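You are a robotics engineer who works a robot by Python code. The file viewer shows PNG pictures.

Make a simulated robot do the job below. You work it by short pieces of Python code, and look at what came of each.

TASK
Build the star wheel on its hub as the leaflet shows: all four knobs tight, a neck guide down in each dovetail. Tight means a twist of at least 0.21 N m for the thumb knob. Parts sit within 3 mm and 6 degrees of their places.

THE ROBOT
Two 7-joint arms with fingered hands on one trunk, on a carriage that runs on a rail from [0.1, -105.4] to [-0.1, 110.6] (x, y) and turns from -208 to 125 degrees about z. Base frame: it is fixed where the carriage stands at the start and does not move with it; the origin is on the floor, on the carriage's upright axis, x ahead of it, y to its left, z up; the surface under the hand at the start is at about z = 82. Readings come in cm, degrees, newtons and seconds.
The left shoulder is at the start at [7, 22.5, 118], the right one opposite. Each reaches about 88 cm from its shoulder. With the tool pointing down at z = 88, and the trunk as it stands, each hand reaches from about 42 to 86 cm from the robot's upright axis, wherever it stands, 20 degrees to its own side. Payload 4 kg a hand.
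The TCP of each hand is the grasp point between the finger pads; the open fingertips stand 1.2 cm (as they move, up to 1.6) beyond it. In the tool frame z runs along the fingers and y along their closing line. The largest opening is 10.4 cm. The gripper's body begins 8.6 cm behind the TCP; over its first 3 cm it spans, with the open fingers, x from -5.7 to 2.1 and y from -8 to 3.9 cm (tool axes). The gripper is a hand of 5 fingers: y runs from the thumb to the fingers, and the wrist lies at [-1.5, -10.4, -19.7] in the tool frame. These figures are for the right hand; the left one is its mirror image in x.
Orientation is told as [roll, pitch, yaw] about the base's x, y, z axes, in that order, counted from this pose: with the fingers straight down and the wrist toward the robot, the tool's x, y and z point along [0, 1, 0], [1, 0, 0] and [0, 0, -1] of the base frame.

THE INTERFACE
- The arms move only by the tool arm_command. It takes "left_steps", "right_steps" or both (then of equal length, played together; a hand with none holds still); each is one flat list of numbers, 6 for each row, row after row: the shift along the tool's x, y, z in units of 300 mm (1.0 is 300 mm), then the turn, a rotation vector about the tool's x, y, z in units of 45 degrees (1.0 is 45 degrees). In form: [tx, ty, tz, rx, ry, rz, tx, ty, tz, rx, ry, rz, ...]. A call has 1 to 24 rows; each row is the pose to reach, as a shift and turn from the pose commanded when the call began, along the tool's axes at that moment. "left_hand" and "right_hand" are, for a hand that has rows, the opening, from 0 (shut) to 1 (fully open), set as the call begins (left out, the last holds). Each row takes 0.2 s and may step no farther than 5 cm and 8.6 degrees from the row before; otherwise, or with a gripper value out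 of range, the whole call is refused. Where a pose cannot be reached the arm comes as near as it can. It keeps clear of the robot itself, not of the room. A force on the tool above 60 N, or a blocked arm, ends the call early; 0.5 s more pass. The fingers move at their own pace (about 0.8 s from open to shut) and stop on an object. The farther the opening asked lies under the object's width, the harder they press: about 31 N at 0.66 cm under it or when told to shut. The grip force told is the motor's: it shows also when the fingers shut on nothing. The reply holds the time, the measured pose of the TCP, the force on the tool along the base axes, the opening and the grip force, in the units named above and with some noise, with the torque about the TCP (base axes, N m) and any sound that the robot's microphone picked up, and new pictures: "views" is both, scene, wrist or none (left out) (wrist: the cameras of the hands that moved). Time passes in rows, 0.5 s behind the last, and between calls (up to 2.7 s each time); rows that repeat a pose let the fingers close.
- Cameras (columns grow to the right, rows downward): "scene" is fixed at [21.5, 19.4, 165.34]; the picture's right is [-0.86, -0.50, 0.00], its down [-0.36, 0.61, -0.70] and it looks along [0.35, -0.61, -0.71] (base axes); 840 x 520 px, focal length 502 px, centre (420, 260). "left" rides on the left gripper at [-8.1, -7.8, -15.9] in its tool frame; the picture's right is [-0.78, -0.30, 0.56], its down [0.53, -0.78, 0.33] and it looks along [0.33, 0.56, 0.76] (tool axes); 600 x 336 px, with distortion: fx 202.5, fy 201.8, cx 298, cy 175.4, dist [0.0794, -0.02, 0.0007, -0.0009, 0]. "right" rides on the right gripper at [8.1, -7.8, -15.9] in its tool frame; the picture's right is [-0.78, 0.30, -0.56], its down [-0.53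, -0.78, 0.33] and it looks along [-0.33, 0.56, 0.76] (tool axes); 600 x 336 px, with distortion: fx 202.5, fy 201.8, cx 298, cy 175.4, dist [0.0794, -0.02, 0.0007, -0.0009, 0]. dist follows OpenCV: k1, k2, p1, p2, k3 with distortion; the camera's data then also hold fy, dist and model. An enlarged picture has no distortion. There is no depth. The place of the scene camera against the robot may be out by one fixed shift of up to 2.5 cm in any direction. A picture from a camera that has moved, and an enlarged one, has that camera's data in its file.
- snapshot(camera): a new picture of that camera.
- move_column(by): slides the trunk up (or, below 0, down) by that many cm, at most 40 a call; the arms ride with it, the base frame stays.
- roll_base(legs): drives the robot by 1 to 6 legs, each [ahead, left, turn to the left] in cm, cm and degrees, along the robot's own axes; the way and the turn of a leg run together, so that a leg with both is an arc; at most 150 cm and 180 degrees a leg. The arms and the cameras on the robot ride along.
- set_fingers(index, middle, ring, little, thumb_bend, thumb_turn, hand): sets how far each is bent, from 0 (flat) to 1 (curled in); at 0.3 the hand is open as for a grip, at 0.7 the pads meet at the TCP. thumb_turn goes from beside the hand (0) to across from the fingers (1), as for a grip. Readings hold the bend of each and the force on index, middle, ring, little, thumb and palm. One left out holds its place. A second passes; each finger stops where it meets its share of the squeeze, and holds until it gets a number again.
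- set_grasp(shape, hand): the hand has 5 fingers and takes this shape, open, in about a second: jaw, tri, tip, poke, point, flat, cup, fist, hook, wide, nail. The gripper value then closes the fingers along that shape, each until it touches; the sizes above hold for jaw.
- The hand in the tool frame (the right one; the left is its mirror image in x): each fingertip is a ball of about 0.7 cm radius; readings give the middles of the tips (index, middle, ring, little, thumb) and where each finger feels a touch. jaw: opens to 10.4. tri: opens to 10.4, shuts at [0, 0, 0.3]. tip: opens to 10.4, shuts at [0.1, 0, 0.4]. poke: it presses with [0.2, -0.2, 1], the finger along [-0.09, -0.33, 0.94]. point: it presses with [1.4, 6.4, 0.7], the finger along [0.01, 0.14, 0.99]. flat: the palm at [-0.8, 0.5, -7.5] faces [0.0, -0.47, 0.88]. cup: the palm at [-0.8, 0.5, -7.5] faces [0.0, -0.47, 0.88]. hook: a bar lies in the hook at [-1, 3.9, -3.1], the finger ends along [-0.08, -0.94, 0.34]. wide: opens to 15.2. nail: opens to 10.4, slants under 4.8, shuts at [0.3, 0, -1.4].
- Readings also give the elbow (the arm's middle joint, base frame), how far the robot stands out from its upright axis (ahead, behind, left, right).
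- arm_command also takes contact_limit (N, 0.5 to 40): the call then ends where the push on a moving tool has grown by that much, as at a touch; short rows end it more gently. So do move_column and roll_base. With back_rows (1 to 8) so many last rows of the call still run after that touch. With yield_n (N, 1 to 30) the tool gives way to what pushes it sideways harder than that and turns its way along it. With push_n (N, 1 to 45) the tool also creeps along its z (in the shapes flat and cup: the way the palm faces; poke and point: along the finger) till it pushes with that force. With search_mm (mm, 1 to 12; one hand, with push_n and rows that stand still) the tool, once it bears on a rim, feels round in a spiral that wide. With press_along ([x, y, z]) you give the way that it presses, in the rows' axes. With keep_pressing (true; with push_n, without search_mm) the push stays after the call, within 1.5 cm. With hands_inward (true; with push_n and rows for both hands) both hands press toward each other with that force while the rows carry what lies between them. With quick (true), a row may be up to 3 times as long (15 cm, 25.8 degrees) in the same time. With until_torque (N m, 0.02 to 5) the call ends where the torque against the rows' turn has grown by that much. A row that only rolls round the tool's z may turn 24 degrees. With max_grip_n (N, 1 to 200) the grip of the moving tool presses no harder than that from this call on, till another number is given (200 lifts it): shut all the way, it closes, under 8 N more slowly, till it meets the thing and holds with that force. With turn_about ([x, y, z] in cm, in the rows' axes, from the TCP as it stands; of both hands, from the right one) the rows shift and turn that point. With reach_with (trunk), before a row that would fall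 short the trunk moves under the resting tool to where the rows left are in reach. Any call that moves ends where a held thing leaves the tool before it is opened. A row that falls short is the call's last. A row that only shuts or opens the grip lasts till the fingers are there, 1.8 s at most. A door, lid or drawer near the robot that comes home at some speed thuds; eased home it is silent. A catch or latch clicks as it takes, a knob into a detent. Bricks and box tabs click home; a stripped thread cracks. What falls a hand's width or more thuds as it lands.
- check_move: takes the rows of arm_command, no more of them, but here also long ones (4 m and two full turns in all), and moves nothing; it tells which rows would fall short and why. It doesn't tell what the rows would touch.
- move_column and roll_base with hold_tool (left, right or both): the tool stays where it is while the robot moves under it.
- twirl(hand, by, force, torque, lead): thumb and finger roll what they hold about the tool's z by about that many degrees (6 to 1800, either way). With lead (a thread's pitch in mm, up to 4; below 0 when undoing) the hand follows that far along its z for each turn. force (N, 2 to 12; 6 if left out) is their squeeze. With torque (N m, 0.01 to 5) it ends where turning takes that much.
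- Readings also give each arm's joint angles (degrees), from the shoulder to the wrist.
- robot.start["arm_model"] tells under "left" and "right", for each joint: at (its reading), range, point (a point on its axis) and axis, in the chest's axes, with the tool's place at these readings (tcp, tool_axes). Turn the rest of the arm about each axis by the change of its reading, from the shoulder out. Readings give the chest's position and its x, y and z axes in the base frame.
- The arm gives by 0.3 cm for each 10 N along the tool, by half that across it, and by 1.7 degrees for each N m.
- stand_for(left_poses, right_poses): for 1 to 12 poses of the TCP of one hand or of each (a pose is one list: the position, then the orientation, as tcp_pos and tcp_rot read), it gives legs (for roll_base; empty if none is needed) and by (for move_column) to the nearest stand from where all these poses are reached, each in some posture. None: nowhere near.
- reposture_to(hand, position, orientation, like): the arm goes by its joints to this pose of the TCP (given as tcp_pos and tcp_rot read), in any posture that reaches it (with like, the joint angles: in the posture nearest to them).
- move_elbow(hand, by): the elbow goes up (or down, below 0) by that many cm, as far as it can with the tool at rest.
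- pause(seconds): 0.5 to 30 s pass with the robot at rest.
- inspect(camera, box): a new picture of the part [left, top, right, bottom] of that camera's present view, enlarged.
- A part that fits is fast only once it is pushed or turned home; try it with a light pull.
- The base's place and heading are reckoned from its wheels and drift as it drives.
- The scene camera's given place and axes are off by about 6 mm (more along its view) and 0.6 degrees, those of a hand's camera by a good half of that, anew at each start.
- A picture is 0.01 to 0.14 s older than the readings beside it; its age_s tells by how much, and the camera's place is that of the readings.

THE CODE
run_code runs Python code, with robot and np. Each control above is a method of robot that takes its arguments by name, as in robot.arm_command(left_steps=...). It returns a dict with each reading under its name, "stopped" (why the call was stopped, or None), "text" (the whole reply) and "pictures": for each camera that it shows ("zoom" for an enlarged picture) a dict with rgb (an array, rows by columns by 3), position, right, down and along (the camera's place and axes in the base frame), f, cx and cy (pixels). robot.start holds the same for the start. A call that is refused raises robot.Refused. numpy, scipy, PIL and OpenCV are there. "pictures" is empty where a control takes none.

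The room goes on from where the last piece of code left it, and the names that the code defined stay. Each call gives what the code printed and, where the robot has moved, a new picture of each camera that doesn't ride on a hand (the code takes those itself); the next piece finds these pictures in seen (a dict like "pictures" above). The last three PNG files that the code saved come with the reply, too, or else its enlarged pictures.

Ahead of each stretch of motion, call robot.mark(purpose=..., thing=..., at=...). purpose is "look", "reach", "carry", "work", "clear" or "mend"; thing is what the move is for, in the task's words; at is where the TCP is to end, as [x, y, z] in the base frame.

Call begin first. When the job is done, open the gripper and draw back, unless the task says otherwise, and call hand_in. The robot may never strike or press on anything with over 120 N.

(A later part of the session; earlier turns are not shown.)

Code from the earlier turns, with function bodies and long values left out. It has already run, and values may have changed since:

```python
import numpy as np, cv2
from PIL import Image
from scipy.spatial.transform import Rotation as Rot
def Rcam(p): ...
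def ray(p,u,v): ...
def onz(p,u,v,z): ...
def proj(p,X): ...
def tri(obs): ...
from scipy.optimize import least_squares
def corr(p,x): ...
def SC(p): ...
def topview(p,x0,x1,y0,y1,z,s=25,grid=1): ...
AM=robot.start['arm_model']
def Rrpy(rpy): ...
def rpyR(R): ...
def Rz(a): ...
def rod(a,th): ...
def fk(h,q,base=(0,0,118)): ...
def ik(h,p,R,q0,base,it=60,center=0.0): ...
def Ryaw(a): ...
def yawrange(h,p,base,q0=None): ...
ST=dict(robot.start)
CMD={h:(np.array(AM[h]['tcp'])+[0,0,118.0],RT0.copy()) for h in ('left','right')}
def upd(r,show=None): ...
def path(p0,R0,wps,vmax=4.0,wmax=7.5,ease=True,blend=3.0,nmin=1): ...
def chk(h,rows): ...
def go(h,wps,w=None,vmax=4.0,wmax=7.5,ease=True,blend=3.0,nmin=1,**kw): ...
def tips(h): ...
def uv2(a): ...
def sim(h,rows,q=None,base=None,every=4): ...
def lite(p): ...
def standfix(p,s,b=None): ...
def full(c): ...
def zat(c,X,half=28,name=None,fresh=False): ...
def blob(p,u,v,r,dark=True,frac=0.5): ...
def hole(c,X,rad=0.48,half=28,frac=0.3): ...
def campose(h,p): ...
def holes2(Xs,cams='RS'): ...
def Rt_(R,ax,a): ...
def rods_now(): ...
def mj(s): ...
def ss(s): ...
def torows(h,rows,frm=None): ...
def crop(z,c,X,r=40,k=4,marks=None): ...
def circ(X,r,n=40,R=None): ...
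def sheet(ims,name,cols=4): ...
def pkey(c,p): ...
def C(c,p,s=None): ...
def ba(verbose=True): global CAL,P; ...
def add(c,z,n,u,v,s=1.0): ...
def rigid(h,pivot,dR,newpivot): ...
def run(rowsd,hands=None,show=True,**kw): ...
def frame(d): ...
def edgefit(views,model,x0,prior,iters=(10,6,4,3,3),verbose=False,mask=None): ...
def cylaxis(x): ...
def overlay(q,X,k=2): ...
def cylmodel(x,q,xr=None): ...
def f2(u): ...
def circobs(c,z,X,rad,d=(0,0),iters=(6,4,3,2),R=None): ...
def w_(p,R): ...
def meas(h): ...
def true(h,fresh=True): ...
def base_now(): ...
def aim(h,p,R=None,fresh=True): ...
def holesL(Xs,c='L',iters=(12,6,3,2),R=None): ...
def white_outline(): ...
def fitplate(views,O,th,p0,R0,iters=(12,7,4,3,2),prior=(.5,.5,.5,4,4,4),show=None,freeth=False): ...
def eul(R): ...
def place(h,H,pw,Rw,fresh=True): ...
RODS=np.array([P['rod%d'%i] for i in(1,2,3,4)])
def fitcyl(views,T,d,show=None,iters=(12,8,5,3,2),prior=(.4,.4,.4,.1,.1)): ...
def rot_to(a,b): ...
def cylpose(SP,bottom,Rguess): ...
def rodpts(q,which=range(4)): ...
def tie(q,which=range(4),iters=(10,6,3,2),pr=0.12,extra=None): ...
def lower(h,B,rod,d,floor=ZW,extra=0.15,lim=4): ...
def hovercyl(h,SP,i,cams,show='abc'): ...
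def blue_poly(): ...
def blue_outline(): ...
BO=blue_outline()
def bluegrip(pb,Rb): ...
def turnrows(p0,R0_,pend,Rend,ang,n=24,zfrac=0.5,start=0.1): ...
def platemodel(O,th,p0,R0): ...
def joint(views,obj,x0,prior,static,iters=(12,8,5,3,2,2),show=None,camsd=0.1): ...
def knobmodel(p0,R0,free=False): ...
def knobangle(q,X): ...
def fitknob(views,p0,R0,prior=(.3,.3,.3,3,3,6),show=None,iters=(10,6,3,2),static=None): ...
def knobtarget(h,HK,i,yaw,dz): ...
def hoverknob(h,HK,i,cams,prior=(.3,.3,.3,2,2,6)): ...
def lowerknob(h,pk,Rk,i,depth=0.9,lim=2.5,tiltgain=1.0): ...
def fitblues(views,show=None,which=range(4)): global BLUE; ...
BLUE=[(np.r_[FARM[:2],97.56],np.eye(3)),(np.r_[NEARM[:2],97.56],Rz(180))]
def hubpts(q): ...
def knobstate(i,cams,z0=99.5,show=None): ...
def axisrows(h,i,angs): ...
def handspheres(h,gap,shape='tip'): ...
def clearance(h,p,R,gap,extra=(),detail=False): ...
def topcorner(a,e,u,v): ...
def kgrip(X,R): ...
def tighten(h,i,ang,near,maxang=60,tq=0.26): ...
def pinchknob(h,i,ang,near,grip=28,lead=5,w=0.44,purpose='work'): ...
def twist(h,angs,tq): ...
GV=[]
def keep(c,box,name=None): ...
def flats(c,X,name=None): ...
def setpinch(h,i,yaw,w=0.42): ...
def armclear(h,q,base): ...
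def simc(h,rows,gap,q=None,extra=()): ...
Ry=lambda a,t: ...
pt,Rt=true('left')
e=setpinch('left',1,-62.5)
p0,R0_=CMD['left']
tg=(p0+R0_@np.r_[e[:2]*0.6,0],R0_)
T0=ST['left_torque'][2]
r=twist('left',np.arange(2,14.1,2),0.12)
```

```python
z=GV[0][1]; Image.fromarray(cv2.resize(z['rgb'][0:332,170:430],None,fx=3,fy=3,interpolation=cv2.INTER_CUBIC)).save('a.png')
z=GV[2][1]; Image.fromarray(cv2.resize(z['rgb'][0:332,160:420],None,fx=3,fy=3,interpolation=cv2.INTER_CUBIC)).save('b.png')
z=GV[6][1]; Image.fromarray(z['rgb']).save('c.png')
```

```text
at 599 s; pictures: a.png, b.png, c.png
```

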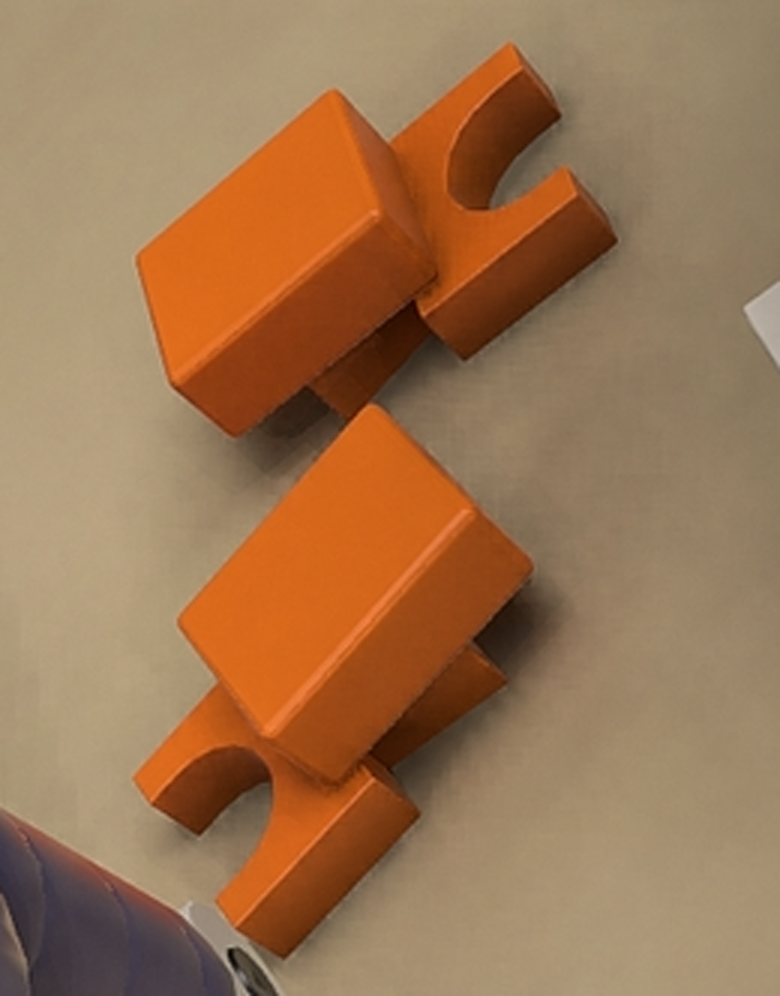

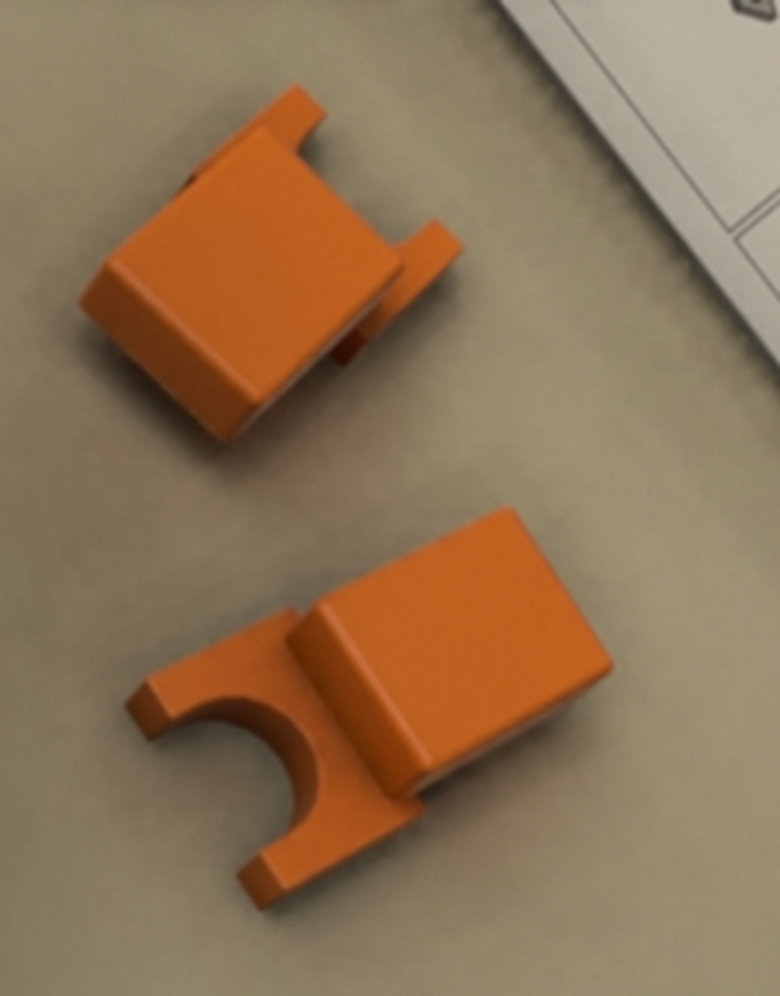

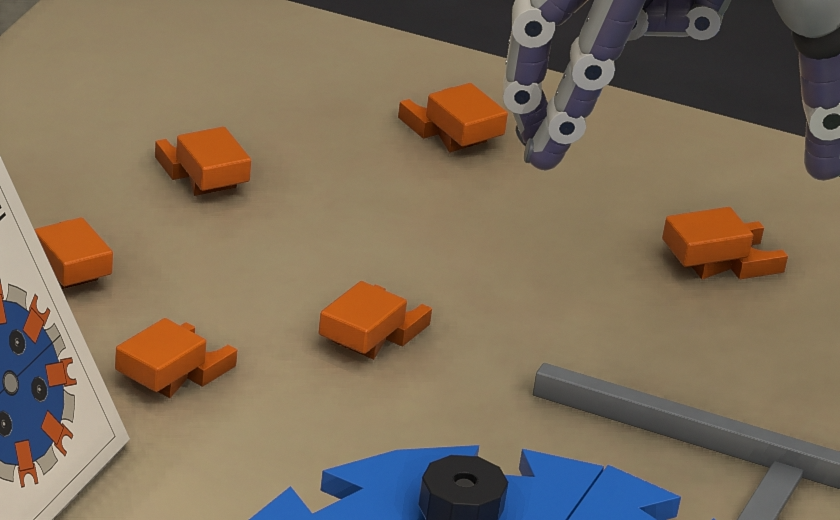

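```python
qL=C('L',GV[0][1]); qR=C('R',GV[2][1])
def gp(s,n):
    BL,BW,h1,h2,FL,FW,rn,f0,hf,db,dw=s
    D={'tf':(0,BW,h2),'tr':(-BL,BW,h2),'bf':(0,BW,h1),'br':(-BL,BW,h1),'to':(FL,FW,hf),'ti':(FL,rn,hf),'bo':(FL,FW,0),'bi':(FL,rn,0),'ft':(f0,FW,hf),'fb':(f0,FW,0),'db':(-db,dw,0)}
    v=np.array(D[n[:2]],float); v[1]*=1 if n[2]=='+' else -1; return v
cl=lambda d,ox:{k:((u-1)/3+ox,(v-1)/3) for k,(u,v) in d.items()}
G2L=cl({'tf-':(375,212),'tf+':(333,87),'tr+':(134,260),'tr-':(172,386),'br-':(234,440),'bf-':(440,276),'to+':(513,42),'ti-':(568,168),'to-':(577,196),'bo-':(620,240),'ft-':(420,315),'fb-':(466,360),'db-':(346,420),'bi+':(561,116)},170)
G2R=cl({'tf-':(322,598),'tf+':(427,772),'tr-':(512,505),'tr+':(615,665),'bf-':(285,638),'bf+':(400,803),'to-':(146,678),'ti-':(170,715),'ti+':(262,850),'to+':(287,888),'bo+':(262,912),'bo-':(124,703),'ft-':(292,607),'ft+':(424,808)},160)
G1L=cl({'tr-':(372,401),'tr+':(472,510),'tf-':(176,622),'tf+':(268,738),'br+':(536,570),'bf+':(338,788),'to-':(133,777),'ti-':(152,800),'bi-':(201,835),'ti+':(216,902),'to+':(238,930),'bo+':(286,960),'ft+':(372,772),'fb+':(421,815),'db+':(508,682)},170)
G1R=cl({'tr+':(107,260),'tr-':(255,404),'tf+':(264,123),'tf-':(406,264),'br+':(79,301),'br-':(226,444),'to+':(298,84),'ti+':(328,112),'ti-':(436,219),'to-':(466,247)},160)
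def res(x):
    s=x[:11]; r=[]
    for (p,obs) in ((x[11:15],((qL,G1L),(qR,G1R))),(x[15:19],((qL,G2L),(qR,G2R)))):
        for q,o in obs:
            for k,uv in o.items(): r+=list(proj(q,Rz(p[3])@gp(s,k)+p[:3])[0]-uv)
    return np.array(r)
x0=np.r_[3,1.15,1,2.4,2,1.4,0.9,0,1,1.8,1.2, 65,-72,82,30, 61,-78,82,190]
sol=least_squares(res,x0,loss='soft_l1'); print(dict(zip('BL BW h1 h2 FL FW rn f0 hf db dw'.split(),sol.x[:11].round(2))),sol.x[11:],np.std(sol.fun),np.abs(sol.fun).max())
```

```text
{'BL': np.float64(3.48), 'BW': np.float64(1.36), 'h1': np.float64(1.05), 'h2': np.float64(2.33), 'FL': np.float64(2.03), 'FW': np.float64(1.68), 'rn': np.float64(1.1), 'f0': np.float64(-0.43), 'hf': np.float64(0.98), 'db': np.float64(2.28), 'dw': np.float64(1.16)} [ 66.66 -72.63  82.04   8.32  61.93 -78.43  82.06 172.19] 0.8233773027369097 3.4641563088795806
at 599 s; pictures: none, as the robot has not moved
```

```python
GN='BL BW h1 h2 FL FW rn f0 hf db dw dn'.split()
GS=np.r_[sol.x[:11],0.72]
def ginside(s,X,m=0.03):
    BL,BW,h1,h2,FL,FW,rn,f0,hf,db,dw,dn=s; x,y,z=X[...,0],np.abs(X[...,1]),X[...,2]
    a=(x>-BL+m)&(x<-m)&(y<BW-m)&(z>h1+m)&(z<h2-m)
    b=(x>f0+m)&(x<FL-m)&(y<FW-m)&(z>m)&(z<hf-m)&(np.hypot(x-FL,y)>rn+m)
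    c=(x>-db+m)&(x<f0+2*m)&(y<dw+(dn-dw)*(x+db)/(f0+db)-m)&(z>m)&(z<h1+2*m)
    return a|b|c
def gedges(s):
    BL,BW,h1,h2,FL,FW,rn,f0,hf,db,dw,dn=s; X=[];T=[];K=[]
    def seg(a,b,n,k):
        a=np.array(a,float);b=np.array(b,float)
        for t in (np.arange(n)+0.7)/(n+0.4): X.append(a+(b-a)*t); T.append((b-a)/np.linalg.norm(b-a)); K.append(k)
    for z in(h1,h2):
        for x in(0,-BL): seg((x,-BW,z),(x,BW,z),7,0)
    for g in(1,-1):
        for z in(h1,h2): seg((0,g*BW,z),(-BL,g*BW,z),9,0)
        for x in(0,-BL): seg((x,g*BW,h1),(x,g*BW,h2),4,0)
        for z in(0,hf):
            seg((f0,g*FW,z),(FL,g*FW,z),7,1); seg((FL,g*FW,z),(FL,g*rn,z),2,1); seg((f0,g*FW,z),(f0,g*(dn if z==0 else BW),z),2 if z==0 else 1,1)
        for x,y in((f0,FW),(FL,FW),(FL,rn)): seg((x,g*y,0),(x,g*y,hf),3,1)
        seg((-db,g*dw,0),(f0,g*dn,0),7,2); seg((-db,g*dw,0),(-db,g*dw,h1),4,2)
    seg((-db,-dw,0),(-db,dw,0),7,2)
    for z in(0,hf):
        for a in np.linspace(100,260,9): X.append(np.r_[FL,0,z]+rn*uv2(a)); T.append(uv2(a+90)); K.append(1)
    return np.array(X),np.array(T),np.array(K)
def gvis(s,X,K,o):
    d=o-X; d/=np.linalg.norm(d,axis=1)[:,None]; t=np.arange(0.08,5,0.06)
    v=~ginside(s,X[:,None]+d[:,None]*t[None,:,None]).any(1)
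    # bevelled block: keep only its silhouette edges
    back=ginside(s,X[:,None]-d[:,None]*t[None,:4,None],0.005).any(1)
    return v&~((K==0)&back)
_vc={}
def guidemodel(p0,R0,s=None):
    s=GS if s is None else s; X,T,K=gedges(s)
    def pose(x): return p0+x[:3],Rot.from_rotvec(np.radians(x[3:6])).as_matrix()@R0
    cache={}
    def m(x,q,xr=None):
        p,R=pose(x); xr=x if xr is None else xr; key=(id(q),)+tuple(xr[:6])
        if key not in cache:
            pr,Rr=pose(xr); cache[key]=gvis(s,X,K,(np.array(q['position'])-pr)@Rr)
        v=cache[key]; return X[v]@R.T+p,T[v]@R.T
    return m,pose
# shape refinement on G1, G2 in both hand views
G0=[(sol.x[11:14],sol.x[14]),(sol.x[15:18],sol.x[18])]; cache={}
def mm(x,q,xr=None):
    xr=x if xr is None else xr; X,T,K=gedges(GS+x[:12]); o=[[],[]]
    for j,(p,a) in enumerate(G0):
        y=x[12+4*j:16+4*j]; key=(id(q),j)+tuple(xr)
        if key not in cache: Xr,_,_=gedges(GS+xr[:12]); cache[key]=gvis(GS+xr[:12],Xr,K,(np.array(q['position'])-p)@Rz(a))
        v=cache[key]; R=Rz(a+y[3]); o[0].append(X[v]@R.T+p+y[:3]); o[1].append(T[v]@R.T)
    return np.concatenate(o[0]),np.concatenate(o[1])
x=edgefit([qL,qR],mm,np.zeros(20),np.r_[np.full(12,0.2),.2,.2,.2,3,.2,.2,.2,3],iters=(3,2,2),verbose=True)
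print(dict(zip(GN,(GS+x[:12]).round(3).tolist())),x[12:])
for q,nm,ox in((qL,'a',170),(qR,'b',160)): Image.fromarray(overlay(q,mm(x,q)[0],3)[:,ox*3:(ox+260)*3]).save(nm+'.png')
```

```text
edgefit n 247 inl 247 med 0.13
{'BL': 3.538, 'BW': 1.384, 'h1': 1.046, 'h2': 2.313, 'FL': 2.01, 'FW': 1.693, 'rn': 1.078, 'f0': -0.48, 'hf': 0.952, 'db': 2.321, 'dw': 1.233, 'dn': 0.707} [ 0.03 -0.    0.02  0.35 -0.06  0.   -0.   -0.1 ]
at 599 s; pictures: a.png, b.png
```

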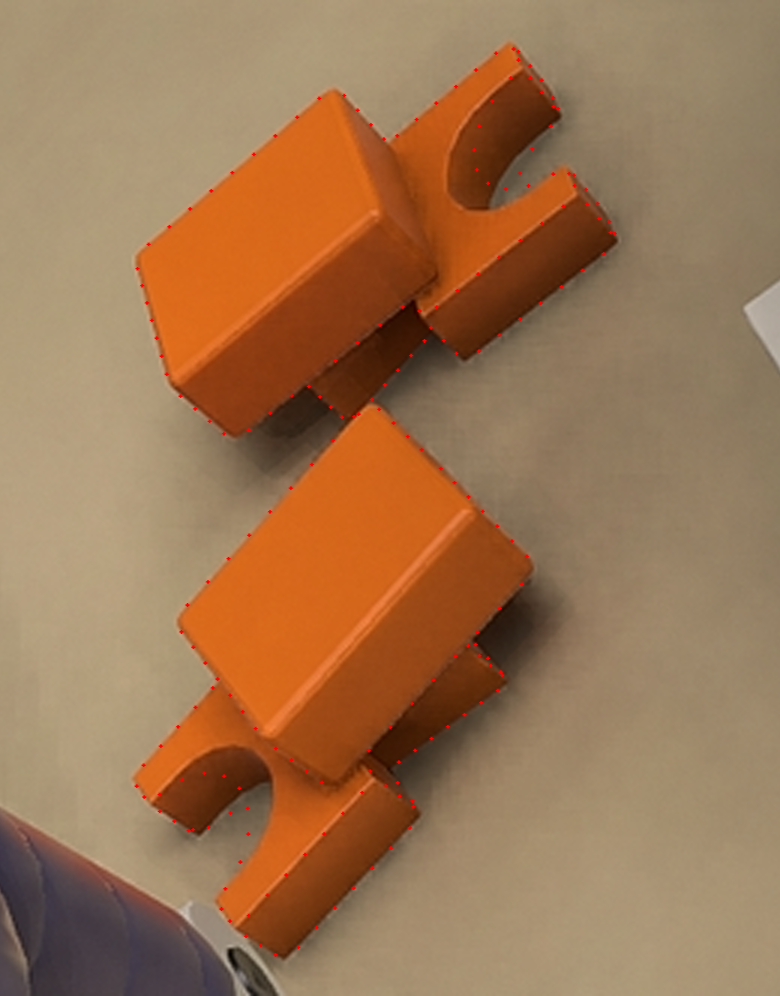

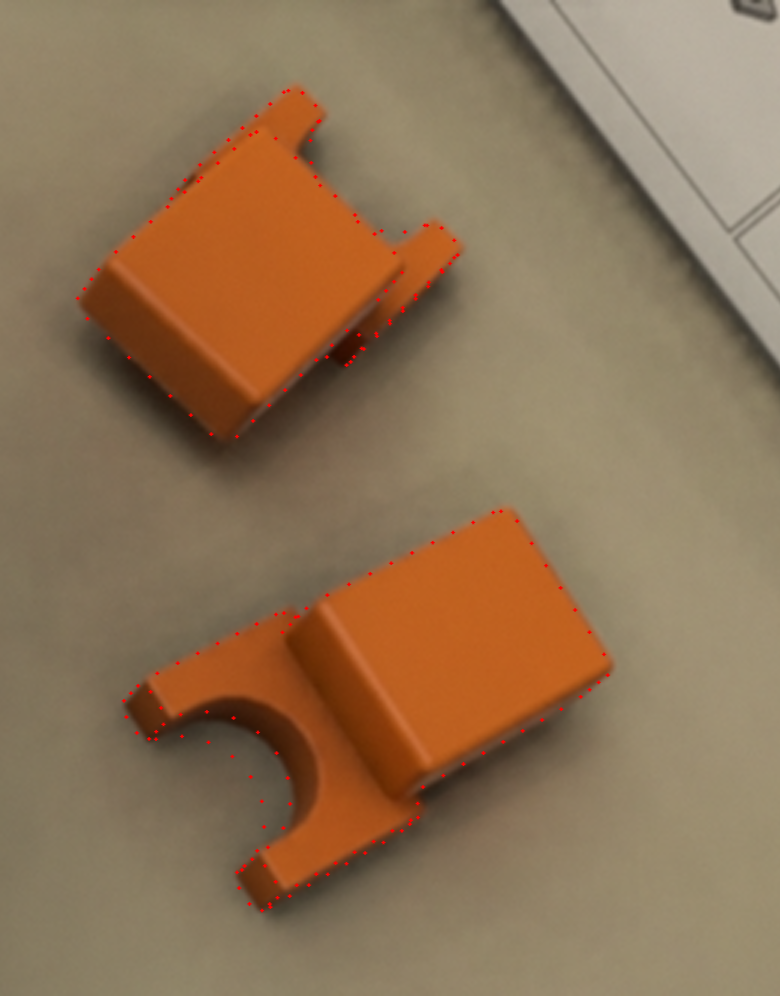

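```python
GN='BL BW h1 h2 FL FW ri f0 hf db dw dn rn xn'.split()
GS=np.r_[GS+x[:12],1.15,1.65]
def ginside(s,X,m=0.03):
    BL,BW,h1,h2,FL,FW,ri,f0,hf,db,dw,dn,rn,xn=s; x,y,z=X[...,0],np.abs(X[...,1]),X[...,2]
    a=(x>-BL+m)&(x<-m)&(y<BW-m)&(z>h1+m)&(z<h2-m)
    b=(x>f0+m)&(x<FL-m)&(y<FW-m)&(z>m)&(z<hf-m)&(np.hypot(x-xn,y)>rn+m)&((x<xn)|(y>ri+m))
    c=(x>-db+m)&(x<f0+2*m)&(y<dw+(dn-dw)*(x+db)/(f0+db)-m)&(z>m)&(z<h1+2*m)
    return a|b|c
def gedges(s):
    BL,BW,h1,h2,FL,FW,ri,f0,hf,db,dw,dn,rn,xn=s; X=[];T=[];K=[]
    def seg(a,b,n,k):
        a=np.array(a,float);b=np.array(b,float)
        for t in (np.arange(n)+0.7)/(n+0.4): X.append(a+(b-a)*t); T.append((b-a)/np.linalg.norm(b-a)); K.append(k)
    for z in(h1,h2):
        for x in(0,-BL): seg((x,-BW,z),(x,BW,z),7,0)
    for g in(1,-1):
        for z in(h1,h2): seg((0,g*BW,z),(-BL,g*BW,z),9,0)
        for x in(0,-BL): seg((x,g*BW,h1),(x,g*BW,h2),4,0)
        for z in(0,hf):
            seg((f0,g*FW,z),(FL,g*FW,z),7,1); seg((FL,g*FW,z),(FL,g*ri,z),2,1); seg((f0,g*FW,z),(f0,g*(dn if z==0 else BW),z),2 if z==0 else 1,1)
        for x,y in((f0,FW),(FL,FW),(FL,ri)): seg((x,g*y,0),(x,g*y,hf),3,1)
        seg((-db,g*dw,0),(f0,g*dn,0),7,2); seg((-db,g*dw,0),(-db,g*dw,h1),4,2)
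    seg((-db,-dw,0),(-db,dw,0),7,2)
    for z in(0,hf):
        for a in np.linspace(95,265,11): X.append(np.r_[xn,0,z]+rn*uv2(a)); T.append(uv2(a+90)); K.append(1)
    return np.array(X),np.array(T),np.array(K)
G0=[(p+x[12+4*j:15+4*j],a+x[15+4*j]) for j,(p,a) in enumerate(G0)]; cache={}
def mm(x,q,xr=None):
    xr=x if xr is None else xr; X,T,K=gedges(GS+x[:14]); o=[[],[]]
    for j,(p,a) in enumerate(G0):
        y=x[14+4*j:18+4*j]; key=(id(q),j)+tuple(xr)
        if key not in cache: Xr,_,_=gedges(GS+xr[:14]); cache[key]=gvis(GS+xr[:14],Xr,K,(np.array(q['position'])-p)@Rz(a))
        v=cache[key]; R=Rz(a+y[3]); o[0].append(X[v]@R.T+p+y[:3]); o[1].append(T[v]@R.T)
    return np.concatenate(o[0]),np.concatenate(o[1])
x=edgefit([qL,qR],mm,np.zeros(22),np.r_[np.full(14,0.2),.2,.2,.2,3,.2,.2,.2,3],iters=(4,3,2,2),verbose=True)
print(dict(zip(GN,(GS+x[:14]).round(3).tolist())),x[14:])
Image.fromarray(overlay(qR,mm(x,qR)[0],3)[:,160*3:420*3]).save('a.png')
GS=GS+x[:14]; G0=[(p+x[14+4*j:17+4*j],a+x[17+4*j]) for j,(p,a) in enumerate(G0)]; print(G0)
# rough places of the others from the scene zoom (block top centre, fork direction)
qS=C('S',GV[6][1])
tops={'G3':((161,339),(218,335)),'G4':((363,303),(412,293)),'G5':((72,238),None),'G6':((211,146),(175,131)),'G7':((707,223),(765,228)),'G8':((466,101),(425,89))}
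for k,(c,f) in tops.items():
    X=onz(qS,*c,84.36); print(k,X, None if f is None else np.degrees(np.arctan2(*(onz(qS,*f,84.36)-X)[1::-1])))
Image.fromarray(topview(qS,48,86,-125,-86,84.3,s=22,grid=2)).save('b.png')
sheet([GV[3][1]['rgb'],GV[4][1]['rgb']],'c.png',cols=2)
```

```text
edgefit n 269 inl 267 med 0.14
{'BL': 3.546, 'BW': 1.386, 'h1': 1.044, 'h2': 2.306, 'FL': 2.009, 'FW': 1.694, 'ri': 1.08, 'f0': -0.479, 'hf': 0.951, 'db': 2.321, 'dw': 1.238, 'dn': 0.712, 'rn': 1.05, 'xn': 1.521} [ 0.    0.    0.01  0.05  0.    0.    0.   -0.04]
[(array([ 66.68, -72.63,  82.07]), np.float64(8.717774534396083)), (array([ 61.87, -78.43,  82.06]), np.float64(172.05398250189924))]
G3 [ 73.91 -92.91  84.36] -143.368945177592
G4 [  66.72 -100.57   84.36] -130.95464544981405
G5 [ 81.86 -98.69  84.36] None
G6 [  79.69 -110.11   84.36] -10.356064376368753
G7 [  54.58 -115.78   84.36] -159.7511321841442
G8 [  69.87 -120.96   84.36] -1.997266094828756
at 599 s; pictures: a.png, b.png, c.png
```

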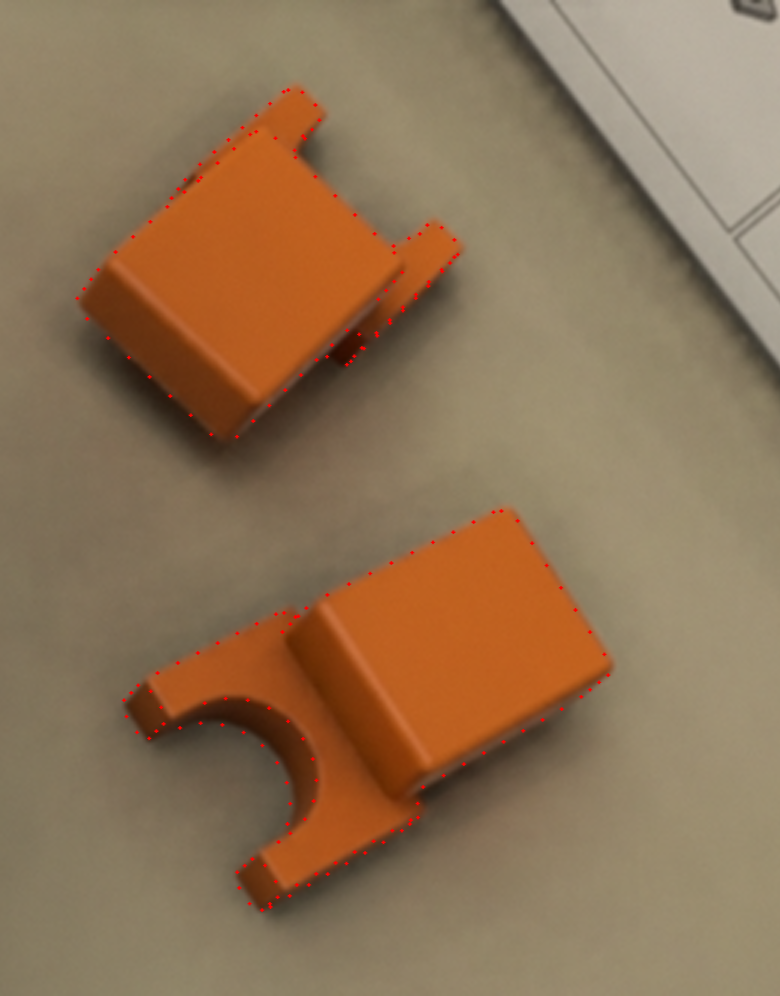

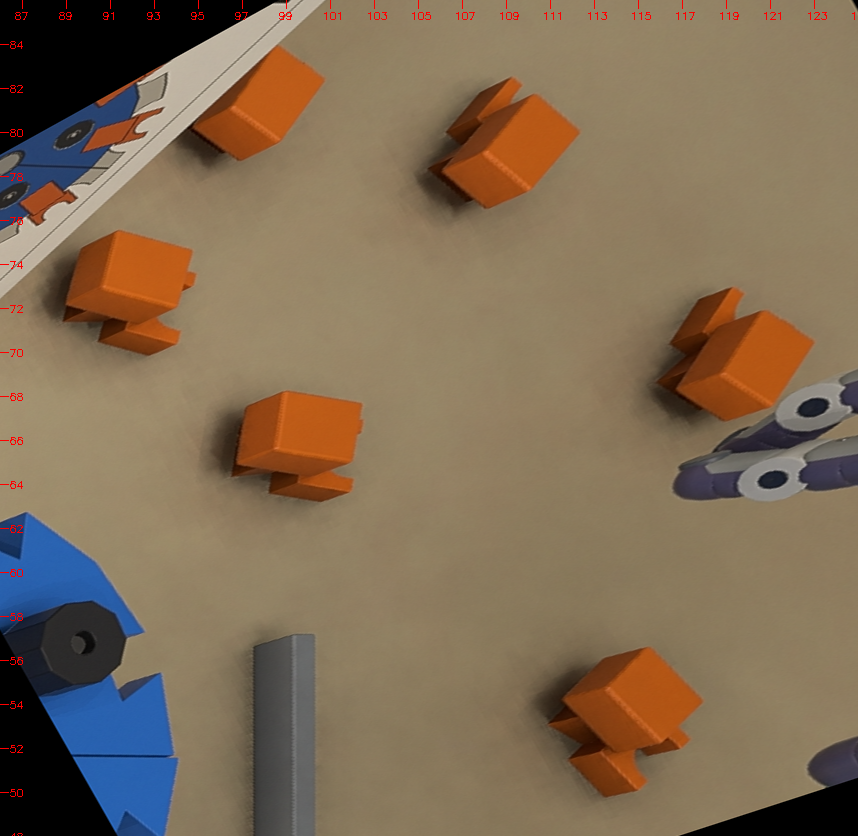

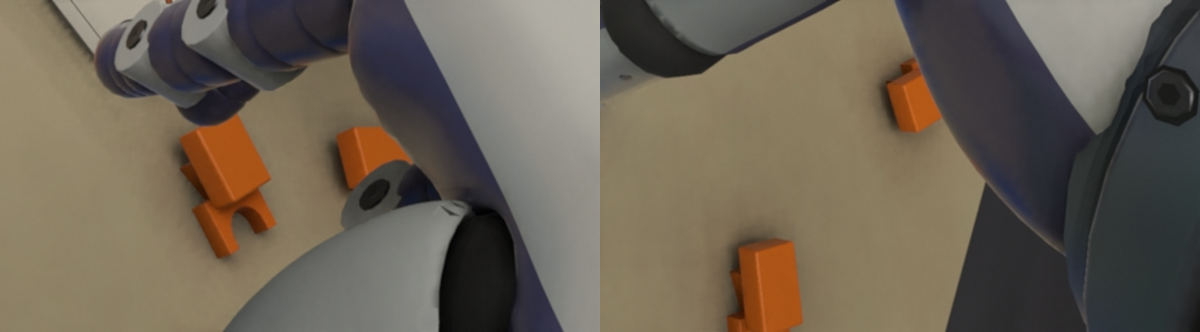

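```python
def fitguide(views,p0,R0,prior=(.5,.5,.05,.1,.1,8),iters=(10,6,4,3,2),static=None,show=None,camsd=None):
    m,pose=guidemodel(np.array(p0,float),R0)
    x=joint(views,m,np.zeros(6),list(prior),static or (lambda q:(np.zeros((0,3)),np.zeros((0,3)))),iters=iters,show=show,camsd=camsd or (0.1 if static else 0.002))
    return pose(x)
def gover(q,Gs,k=2):
    return overlay(q,np.concatenate([guidemodel(p,R)[0](np.zeros(6),q)[0] for p,R in Gs]),k)
GU={'G1':(G0[0][0],Rz(G0[0][1])),'G2':(G0[1][0],Rz(G0[1][1]))}
for k,a in dict(G3=-105,G4=-99,G5=-42,G6=-41,G7=-135,G8=-40).items():
    c=onz(qS,*tops[k][0],84.36); p=np.r_[c[:2],82.06]+uv2(a)*1.77
    GU[k]=fitguide([qS],p,Rz(a),iters=(6,4,3,2)); print(k,GU[k][0],eul(GU[k][1]))
Image.fromarray(gover(qS,GU.values(),2)[100:900]).save('a.png'); Image.fromarray(gover(C('L',GV[1][1]),GU.values(),2)).save('b.png')
sheet([gover(C('R',GV[3][1]),GU.values(),1),gover(C('R',GV[4][1]),GU.values(),1)],'c.png',cols=2)
```

```text
edgefit n 61 inl 60 med 0.15
  shifts [[-0.0, 0.0, -0.0]]
G3 [ 73.3  -94.29  82.05] [   0.     -0.01 -105.4 ]
edgefit n 64 inl 64 med 0.14
  shifts [[-0.0, 0.0, -0.0]]
G4 [  66.31 -102.13   82.05] [  0.     0.   -99.59]
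edgefit n 24 inl 23 med 0.26
  shifts [[-0.0, -0.0, -0.0]]
G5 [ 83.03 -99.89  82.06] [ -0.     0.   -42.57]
edgefit n 61 inl 61 med 0.17
  shifts [[-0.0, 0.0, -0.0]]
G6 [  80.85 -111.23   82.06] [ -0.01  -0.   -40.89]
edgefit n 79 inl 78 med 0.11
  shifts [[-0.0, 0.0, -0.0]]
G7 [  53.14 -116.88   82.05] [   0.      0.   -135.95]
edgefit n 66 inl 66 med 0.12
  shifts [[-0.0, 0.0, -0.0]]
G8 [  71.18 -121.76   82.05] [ -0.    -0.   -33.19]
at 599 s; pictures: a.png, b.png, c.png
```

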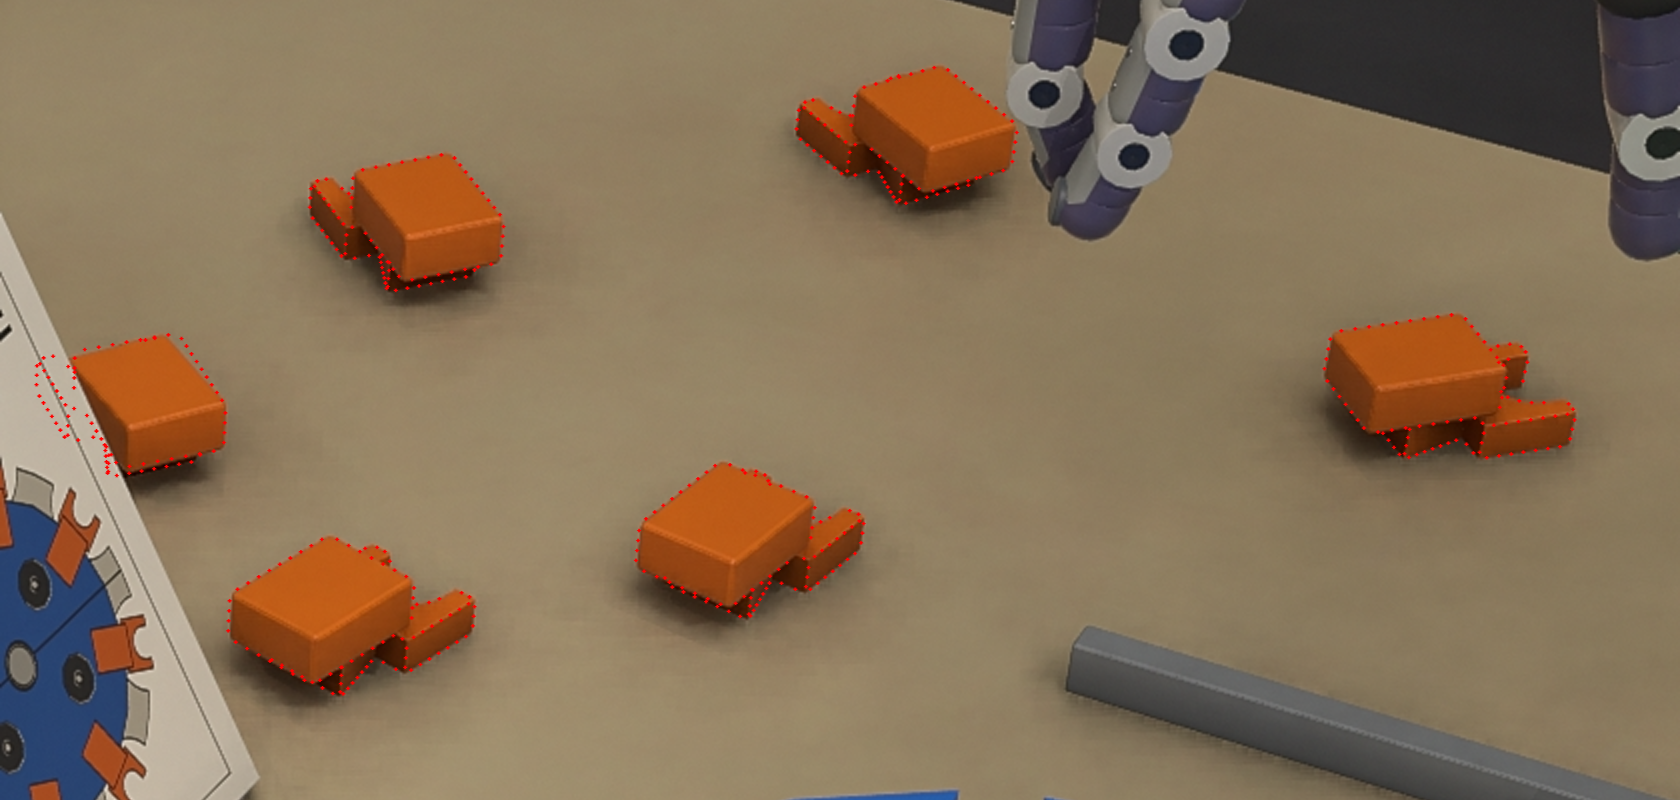

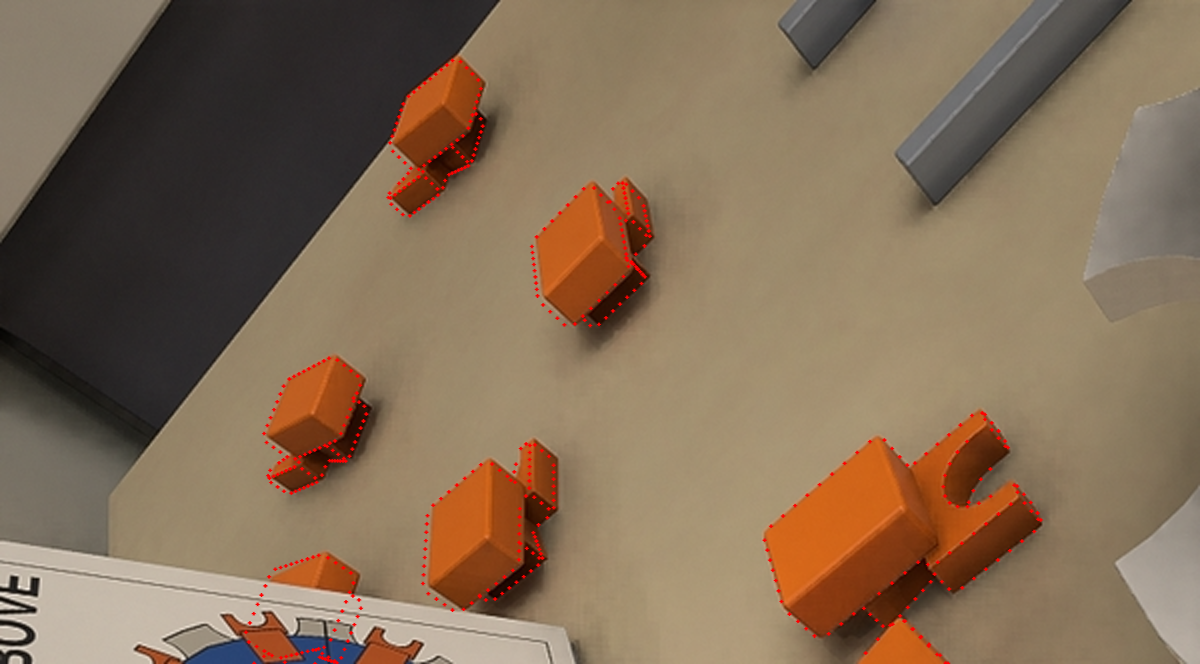

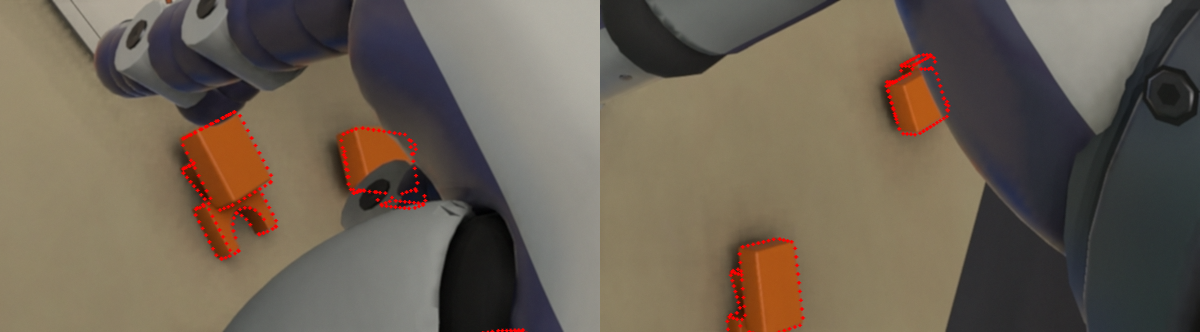

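```python
def fitblues2(views,show=None):
    global BLUE
    mf,pf=platemodel(BO,0.0,*BLUE[0]); mn,pn_=platemodel(BO,0.0,*BLUE[1]); keep=BO[2]==0
    def m(x,q,xr=None):
        a=mf(x[:6],q); b=mn(x[6:12],q); return np.r_[a[0][keep],b[0][keep]],np.r_[a[1][keep],b[1][keep]]
    x=joint(views,m,np.zeros(12),[.05,.05,.03,.3,.3,.5]*2,lambda q:(np.zeros((0,3)),np.zeros((0,3))),iters=(6,4,3,2,2),show=show)
    print(x.round(3)); return [pf(x[:6]),pn_(x[6:])]
RG=8.635+GS[9]
def slot(phi,B=None):
    "seated guide pose for the slot that opens toward phi"
    B=B or BLUE; j=0 if abs(phi)<90 else 1; p,R=B[j]; b=phi if j==0 else (phi-180 if phi>0 else phi+180)
    return p+R@(np.array([-3.39,0,-GS[2]])+RG*uv2(b)), R@Rz(b)
SLOTS=[22.5,67.5,112.5,157.5,-157.5,-112.5,-67.5,-22.5]
def ggrip(p,R,sg):
    "tool pose for a guide at p,R; sg=+1: yaw = heading+90"
    Rt=R@Ryaw(90*sg); return p+R@np.array([-1.65,0,GS[3]-0.07])-Rt@np.array([0,-0.1,0]),Rt
def reach(h,p,R,base,seeds):
    best=None
    for q0 in seeds:
        q,e=ik(h,p,R,q0,base,it=80,center=0.3); m=np.minimum(q-AM[h]['lim'][:,0],AM[h]['lim'][:,1]-q).min()
        if best is None or (e<0.1,m)>(best[1]<0.1,best[2]): best=(q,e,m)
    return best
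qR0=np.array(ST['right_joint angles'],float)
def track(h,p,R,yaw,base,q0,p0,yaw0):
    "follow a turning path from a home pose"
    q=np.array(q0,float); n=max(6,int(abs(yaw-yaw0)/15))
    for s in np.linspace(0,1,n+1)[1:]: q,e=ik(h,p0+(p-p0)*s,Ryaw(yaw0+(yaw-yaw0)*s),q,base,it=40,center=0.3)
    return q,e,np.minimum(q-AM[h]['lim'][:,0],AM[h]['lim'][:,1]-q).min()
def table(base,verbose=True):
    ph=np.array([55,-85,104.]); qh,e=ik('right',ph,Ryaw(50),qR0,base,it=100,center=0.3); out={}
    for k,(p,R) in list(GU.items())+[(s,slot(s)) for s in SLOTS]:
        for sg in(1,-1):
            pt,Rt=ggrip(p,R,sg); yaw=(eul(R)[2]+90*sg+100)%360-100
            if yaw>215: continue
            q,e,m=track('right',pt,Rt,yaw,base,qh,ph,50); el=fk('right',q,base)[2][3]; out[(k,sg)]=(round(yaw),round(e,1),round(m),el.round(),q.round())
            if verbose and e<0.3: print(k,sg,out[(k,sg)],'clr',round(clearance('right',pt,Rt,3.9),1) if isinstance(k,str) else '')
    return out
t1=table((-54.3,-12.5,118.2))
```

```text
G1 -1 (-81, 0.0, 15, array([ 34., -79., 108.]), array([  71.,   -7.,  -77.,   40.,   32., -100.,  113.])) clr 1.4
G2 1 (-98, 0.0, 10, array([ 34., -81., 108.]), array([  71.,   -3.,  -75.,   37.,   35., -105.,  122.])) clr 1.6
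G2 -1 (82, 0.0, 33, array([ 32., -90., 107.]), array([ 68.,  12., -57.,  35.,  92., -80., -82.])) clr 1.6
G3 1 (-15, 0.0, 31, array([ 32., -91., 108.]), array([ 71.,  15., -66.,  33.,  50., -50.,  24.])) clr 1.6
G4 1 (-10, 0.0, 53, array([  24., -101.,  107.]), array([ 65.,  34., -65.,  55.,  57., -51.,  18.])) clr 1.6
G7 1 (-46, 0.0, 55, array([  14., -108.,  108.]), array([ 60.,  55., -66.,  71.,  44., -60.,  57.])) clr 1.6
22.5 1 (112, 0.0, 23, array([ 34., -87., 112.]), array([ 79.,   7., -67.,  59., 105., -92., -72.])) clr 
22.5 -1 (-68, 0.0, 3, array([ 36., -81., 120.]), array([  94.,   -3.,  -95.,   76.,   67., -112.,  130.])) clr 
67.5 1 (157, 0.0, 4, array([ 36., -79., 115.]), array([  83.,   -7.,  -75.,   50.,  110., -111., -106.])) clr 
67.5 -1 (-23, 0.0, 16, array([ 35., -86., 119.]), array([ 91.,   4., -91., 101.,  55., -99., 104.])) clr 
112.5 1 (202, 0.0, 2, array([ 36., -79., 121.]), array([  95.,   -7.,  -97.,   68.,  122., -113., -136.])) clr 
112.5 -1 (22, 0.0, 23, array([ 32., -94., 115.]), array([ 85.,  19., -85., 121.,  54., -81.,  68.])) clr 
157.5 -1 (67, 0.0, 20, array([  26., -102.,  112.]), array([ 76.,  35., -74., 124.,  80., -66.,   8.])) clr 
-157.5 1 (-68, 0.0, 7, array([ 32., -91., 127.]), array([ 107.,   14., -104.,  121.,   87., -108.,  160.])) clr 
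-157.5 -1 (112, 0.0, 31, array([  24., -102.,  110.]), array([ 73.,  37., -68., 109., 111., -84., -54.])) clr 
-112.5 1 (-23, 0.0, 15, array([  25., -102.,  117.]), array([  87.,   37.,  -86.,  129.,   53., -100.,   98.])) clr 
-112.5 -1 (157, 0.0, 5, array([ 29., -98., 114.]), array([  82.,   26.,  -78.,   85.,  118., -110., -103.])) clr 
-67.5 1 (22, 0.0, 30, array([  23., -104.,  113.]), array([ 77.,  43., -74., 114.,  63., -70.,  37.])) clr 
-67.5 -1 (202, 0.0, 2, array([ 34., -87., 125.]), array([ 102.,    7., -112.,   63.,  122., -113., -161.])) clr 
-22.5 1 (67, 0.0, 44, array([ 28., -98., 111.]), array([ 75.,  28., -66.,  86.,  91., -71., -26.])) clr
at 599 s; pictures: none, as the robot has not moved
```

```python
from scipy.optimize import linear_sum_assignment
import time
def assign(tb,mmin=12):
    Cst=np.full((8,8),1e4); ch={}
    for i,g in enumerate(GU):
        for j,s in enumerate(SLOTS):
            for sg in(1,-1):
                a,b=tb.get((g,sg)),tb.get((s,sg))
                if a is None or b is None or a[1]>0.1 or b[1]>0.1: continue
                m=min(a[2],b[2]); c=abs(a[0]-b[0])+8*max(0,25-a[2])+8*max(0,25-b[2])+(500 if m<mmin else 0)+(1000 if min(a[3][1],b[3][1])<-130 else 0)
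                if c<Cst[i,j]: Cst[i,j]=c; ch[i,j]=sg
    r,c=linear_sum_assignment(Cst); return Cst[r,c].sum(),[(list(GU)[i],SLOTS[j],ch.get((i,j))) for i,j in zip(r,c)]
t0=time.time(); RS={}
for y in(-65,-75,-85):
    for hd in(10,30,50):
        tb=table((y,hd,118.2),False); RS[y,hd]=tb; print(y,hd,assign(tb),round(time.time()-t0))
```

```text
-65 10 (np.float64(30600.0), [('G1', 22.5, 1), ('G2', -157.5, -1), ('G3', -22.5, 1), ('G4', -67.5, 1), ('G5', -112.5, None), ('G6', 112.5, None), ('G7', 67.5, 1), ('G8', 157.5, None)]) 2
-65 30 (np.float64(22038.0), [('G1', 22.5, 1), ('G2', -157.5, -1), ('G3', -22.5, 1), ('G4', 67.5, 1), ('G5', 112.5, 1), ('G6', 157.5, None), ('G7', -112.5, -1), ('G8', -67.5, None)]) 4
-65 50 (np.float64(22424.0), [('G1', 22.5, 1), ('G2', -112.5, -1), ('G3', -22.5, 1), ('G4', 67.5, 1), ('G5', 112.5, 1), ('G6', 157.5, None), ('G7', -67.5, -1), ('G8', -157.5, None)]) 7
-75 10 (np.float64(21340.0), [('G1', 22.5, 1), ('G2', -157.5, -1), ('G3', -67.5, 1), ('G4', -22.5, 1), ('G5', 157.5, None), ('G6', 112.5, None), ('G7', 67.5, 1), ('G8', -112.5, 1)]) 8
-75 30 (np.float64(2875.0), [('G1', 22.5, 1), ('G2', 112.5, -1), ('G3', -157.5, 1), ('G4', 157.5, -1), ('G5', -22.5, 1), ('G6', 67.5, 1), ('G7', -112.5, -1), ('G8', -67.5, 1)]) 8
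-75 50 (np.float64(22008.0), [('G1', 22.5, 1), ('G2', 112.5, -1), ('G3', 157.5, None), ('G4', -67.5, -1), ('G5', 67.5, 1), ('G6', -157.5, None), ('G7', -112.5, -1), ('G8', -22.5, 1)]) 10
-85 10 (np.float64(12923.0), [('G1', 22.5, 1), ('G2', 157.5, -1), ('G3', -157.5, 1), ('G4', -67.5, 1), ('G5', 67.5, None), ('G6', -112.5, 1), ('G7', 112.5, -1), ('G8', -22.5, 1)]) 11
-85 30 (np.float64(1939.0), [('G1', 22.5, 1), ('G2', 157.5, -1), ('G3', -112.5, 1), ('G4', -67.5, 1), ('G5', 67.5, 1), ('G6', -22.5, 1), ('G7', -157.5, -1), ('G8', 112.5, 1)]) 12
-85 50 (np.float64(3325.0), [('G1', 22.5, 1), ('G2', 157.5, -1), ('G3', -67.5, -1), ('G4', -112.5, -1), ('G5', 67.5, 1), ('G6', -22.5, 1), ('G7', -157.5, -1), ('G8', 112.5, 1)]) 13
at 599 s; pictures: none, as the robot has not moved
```

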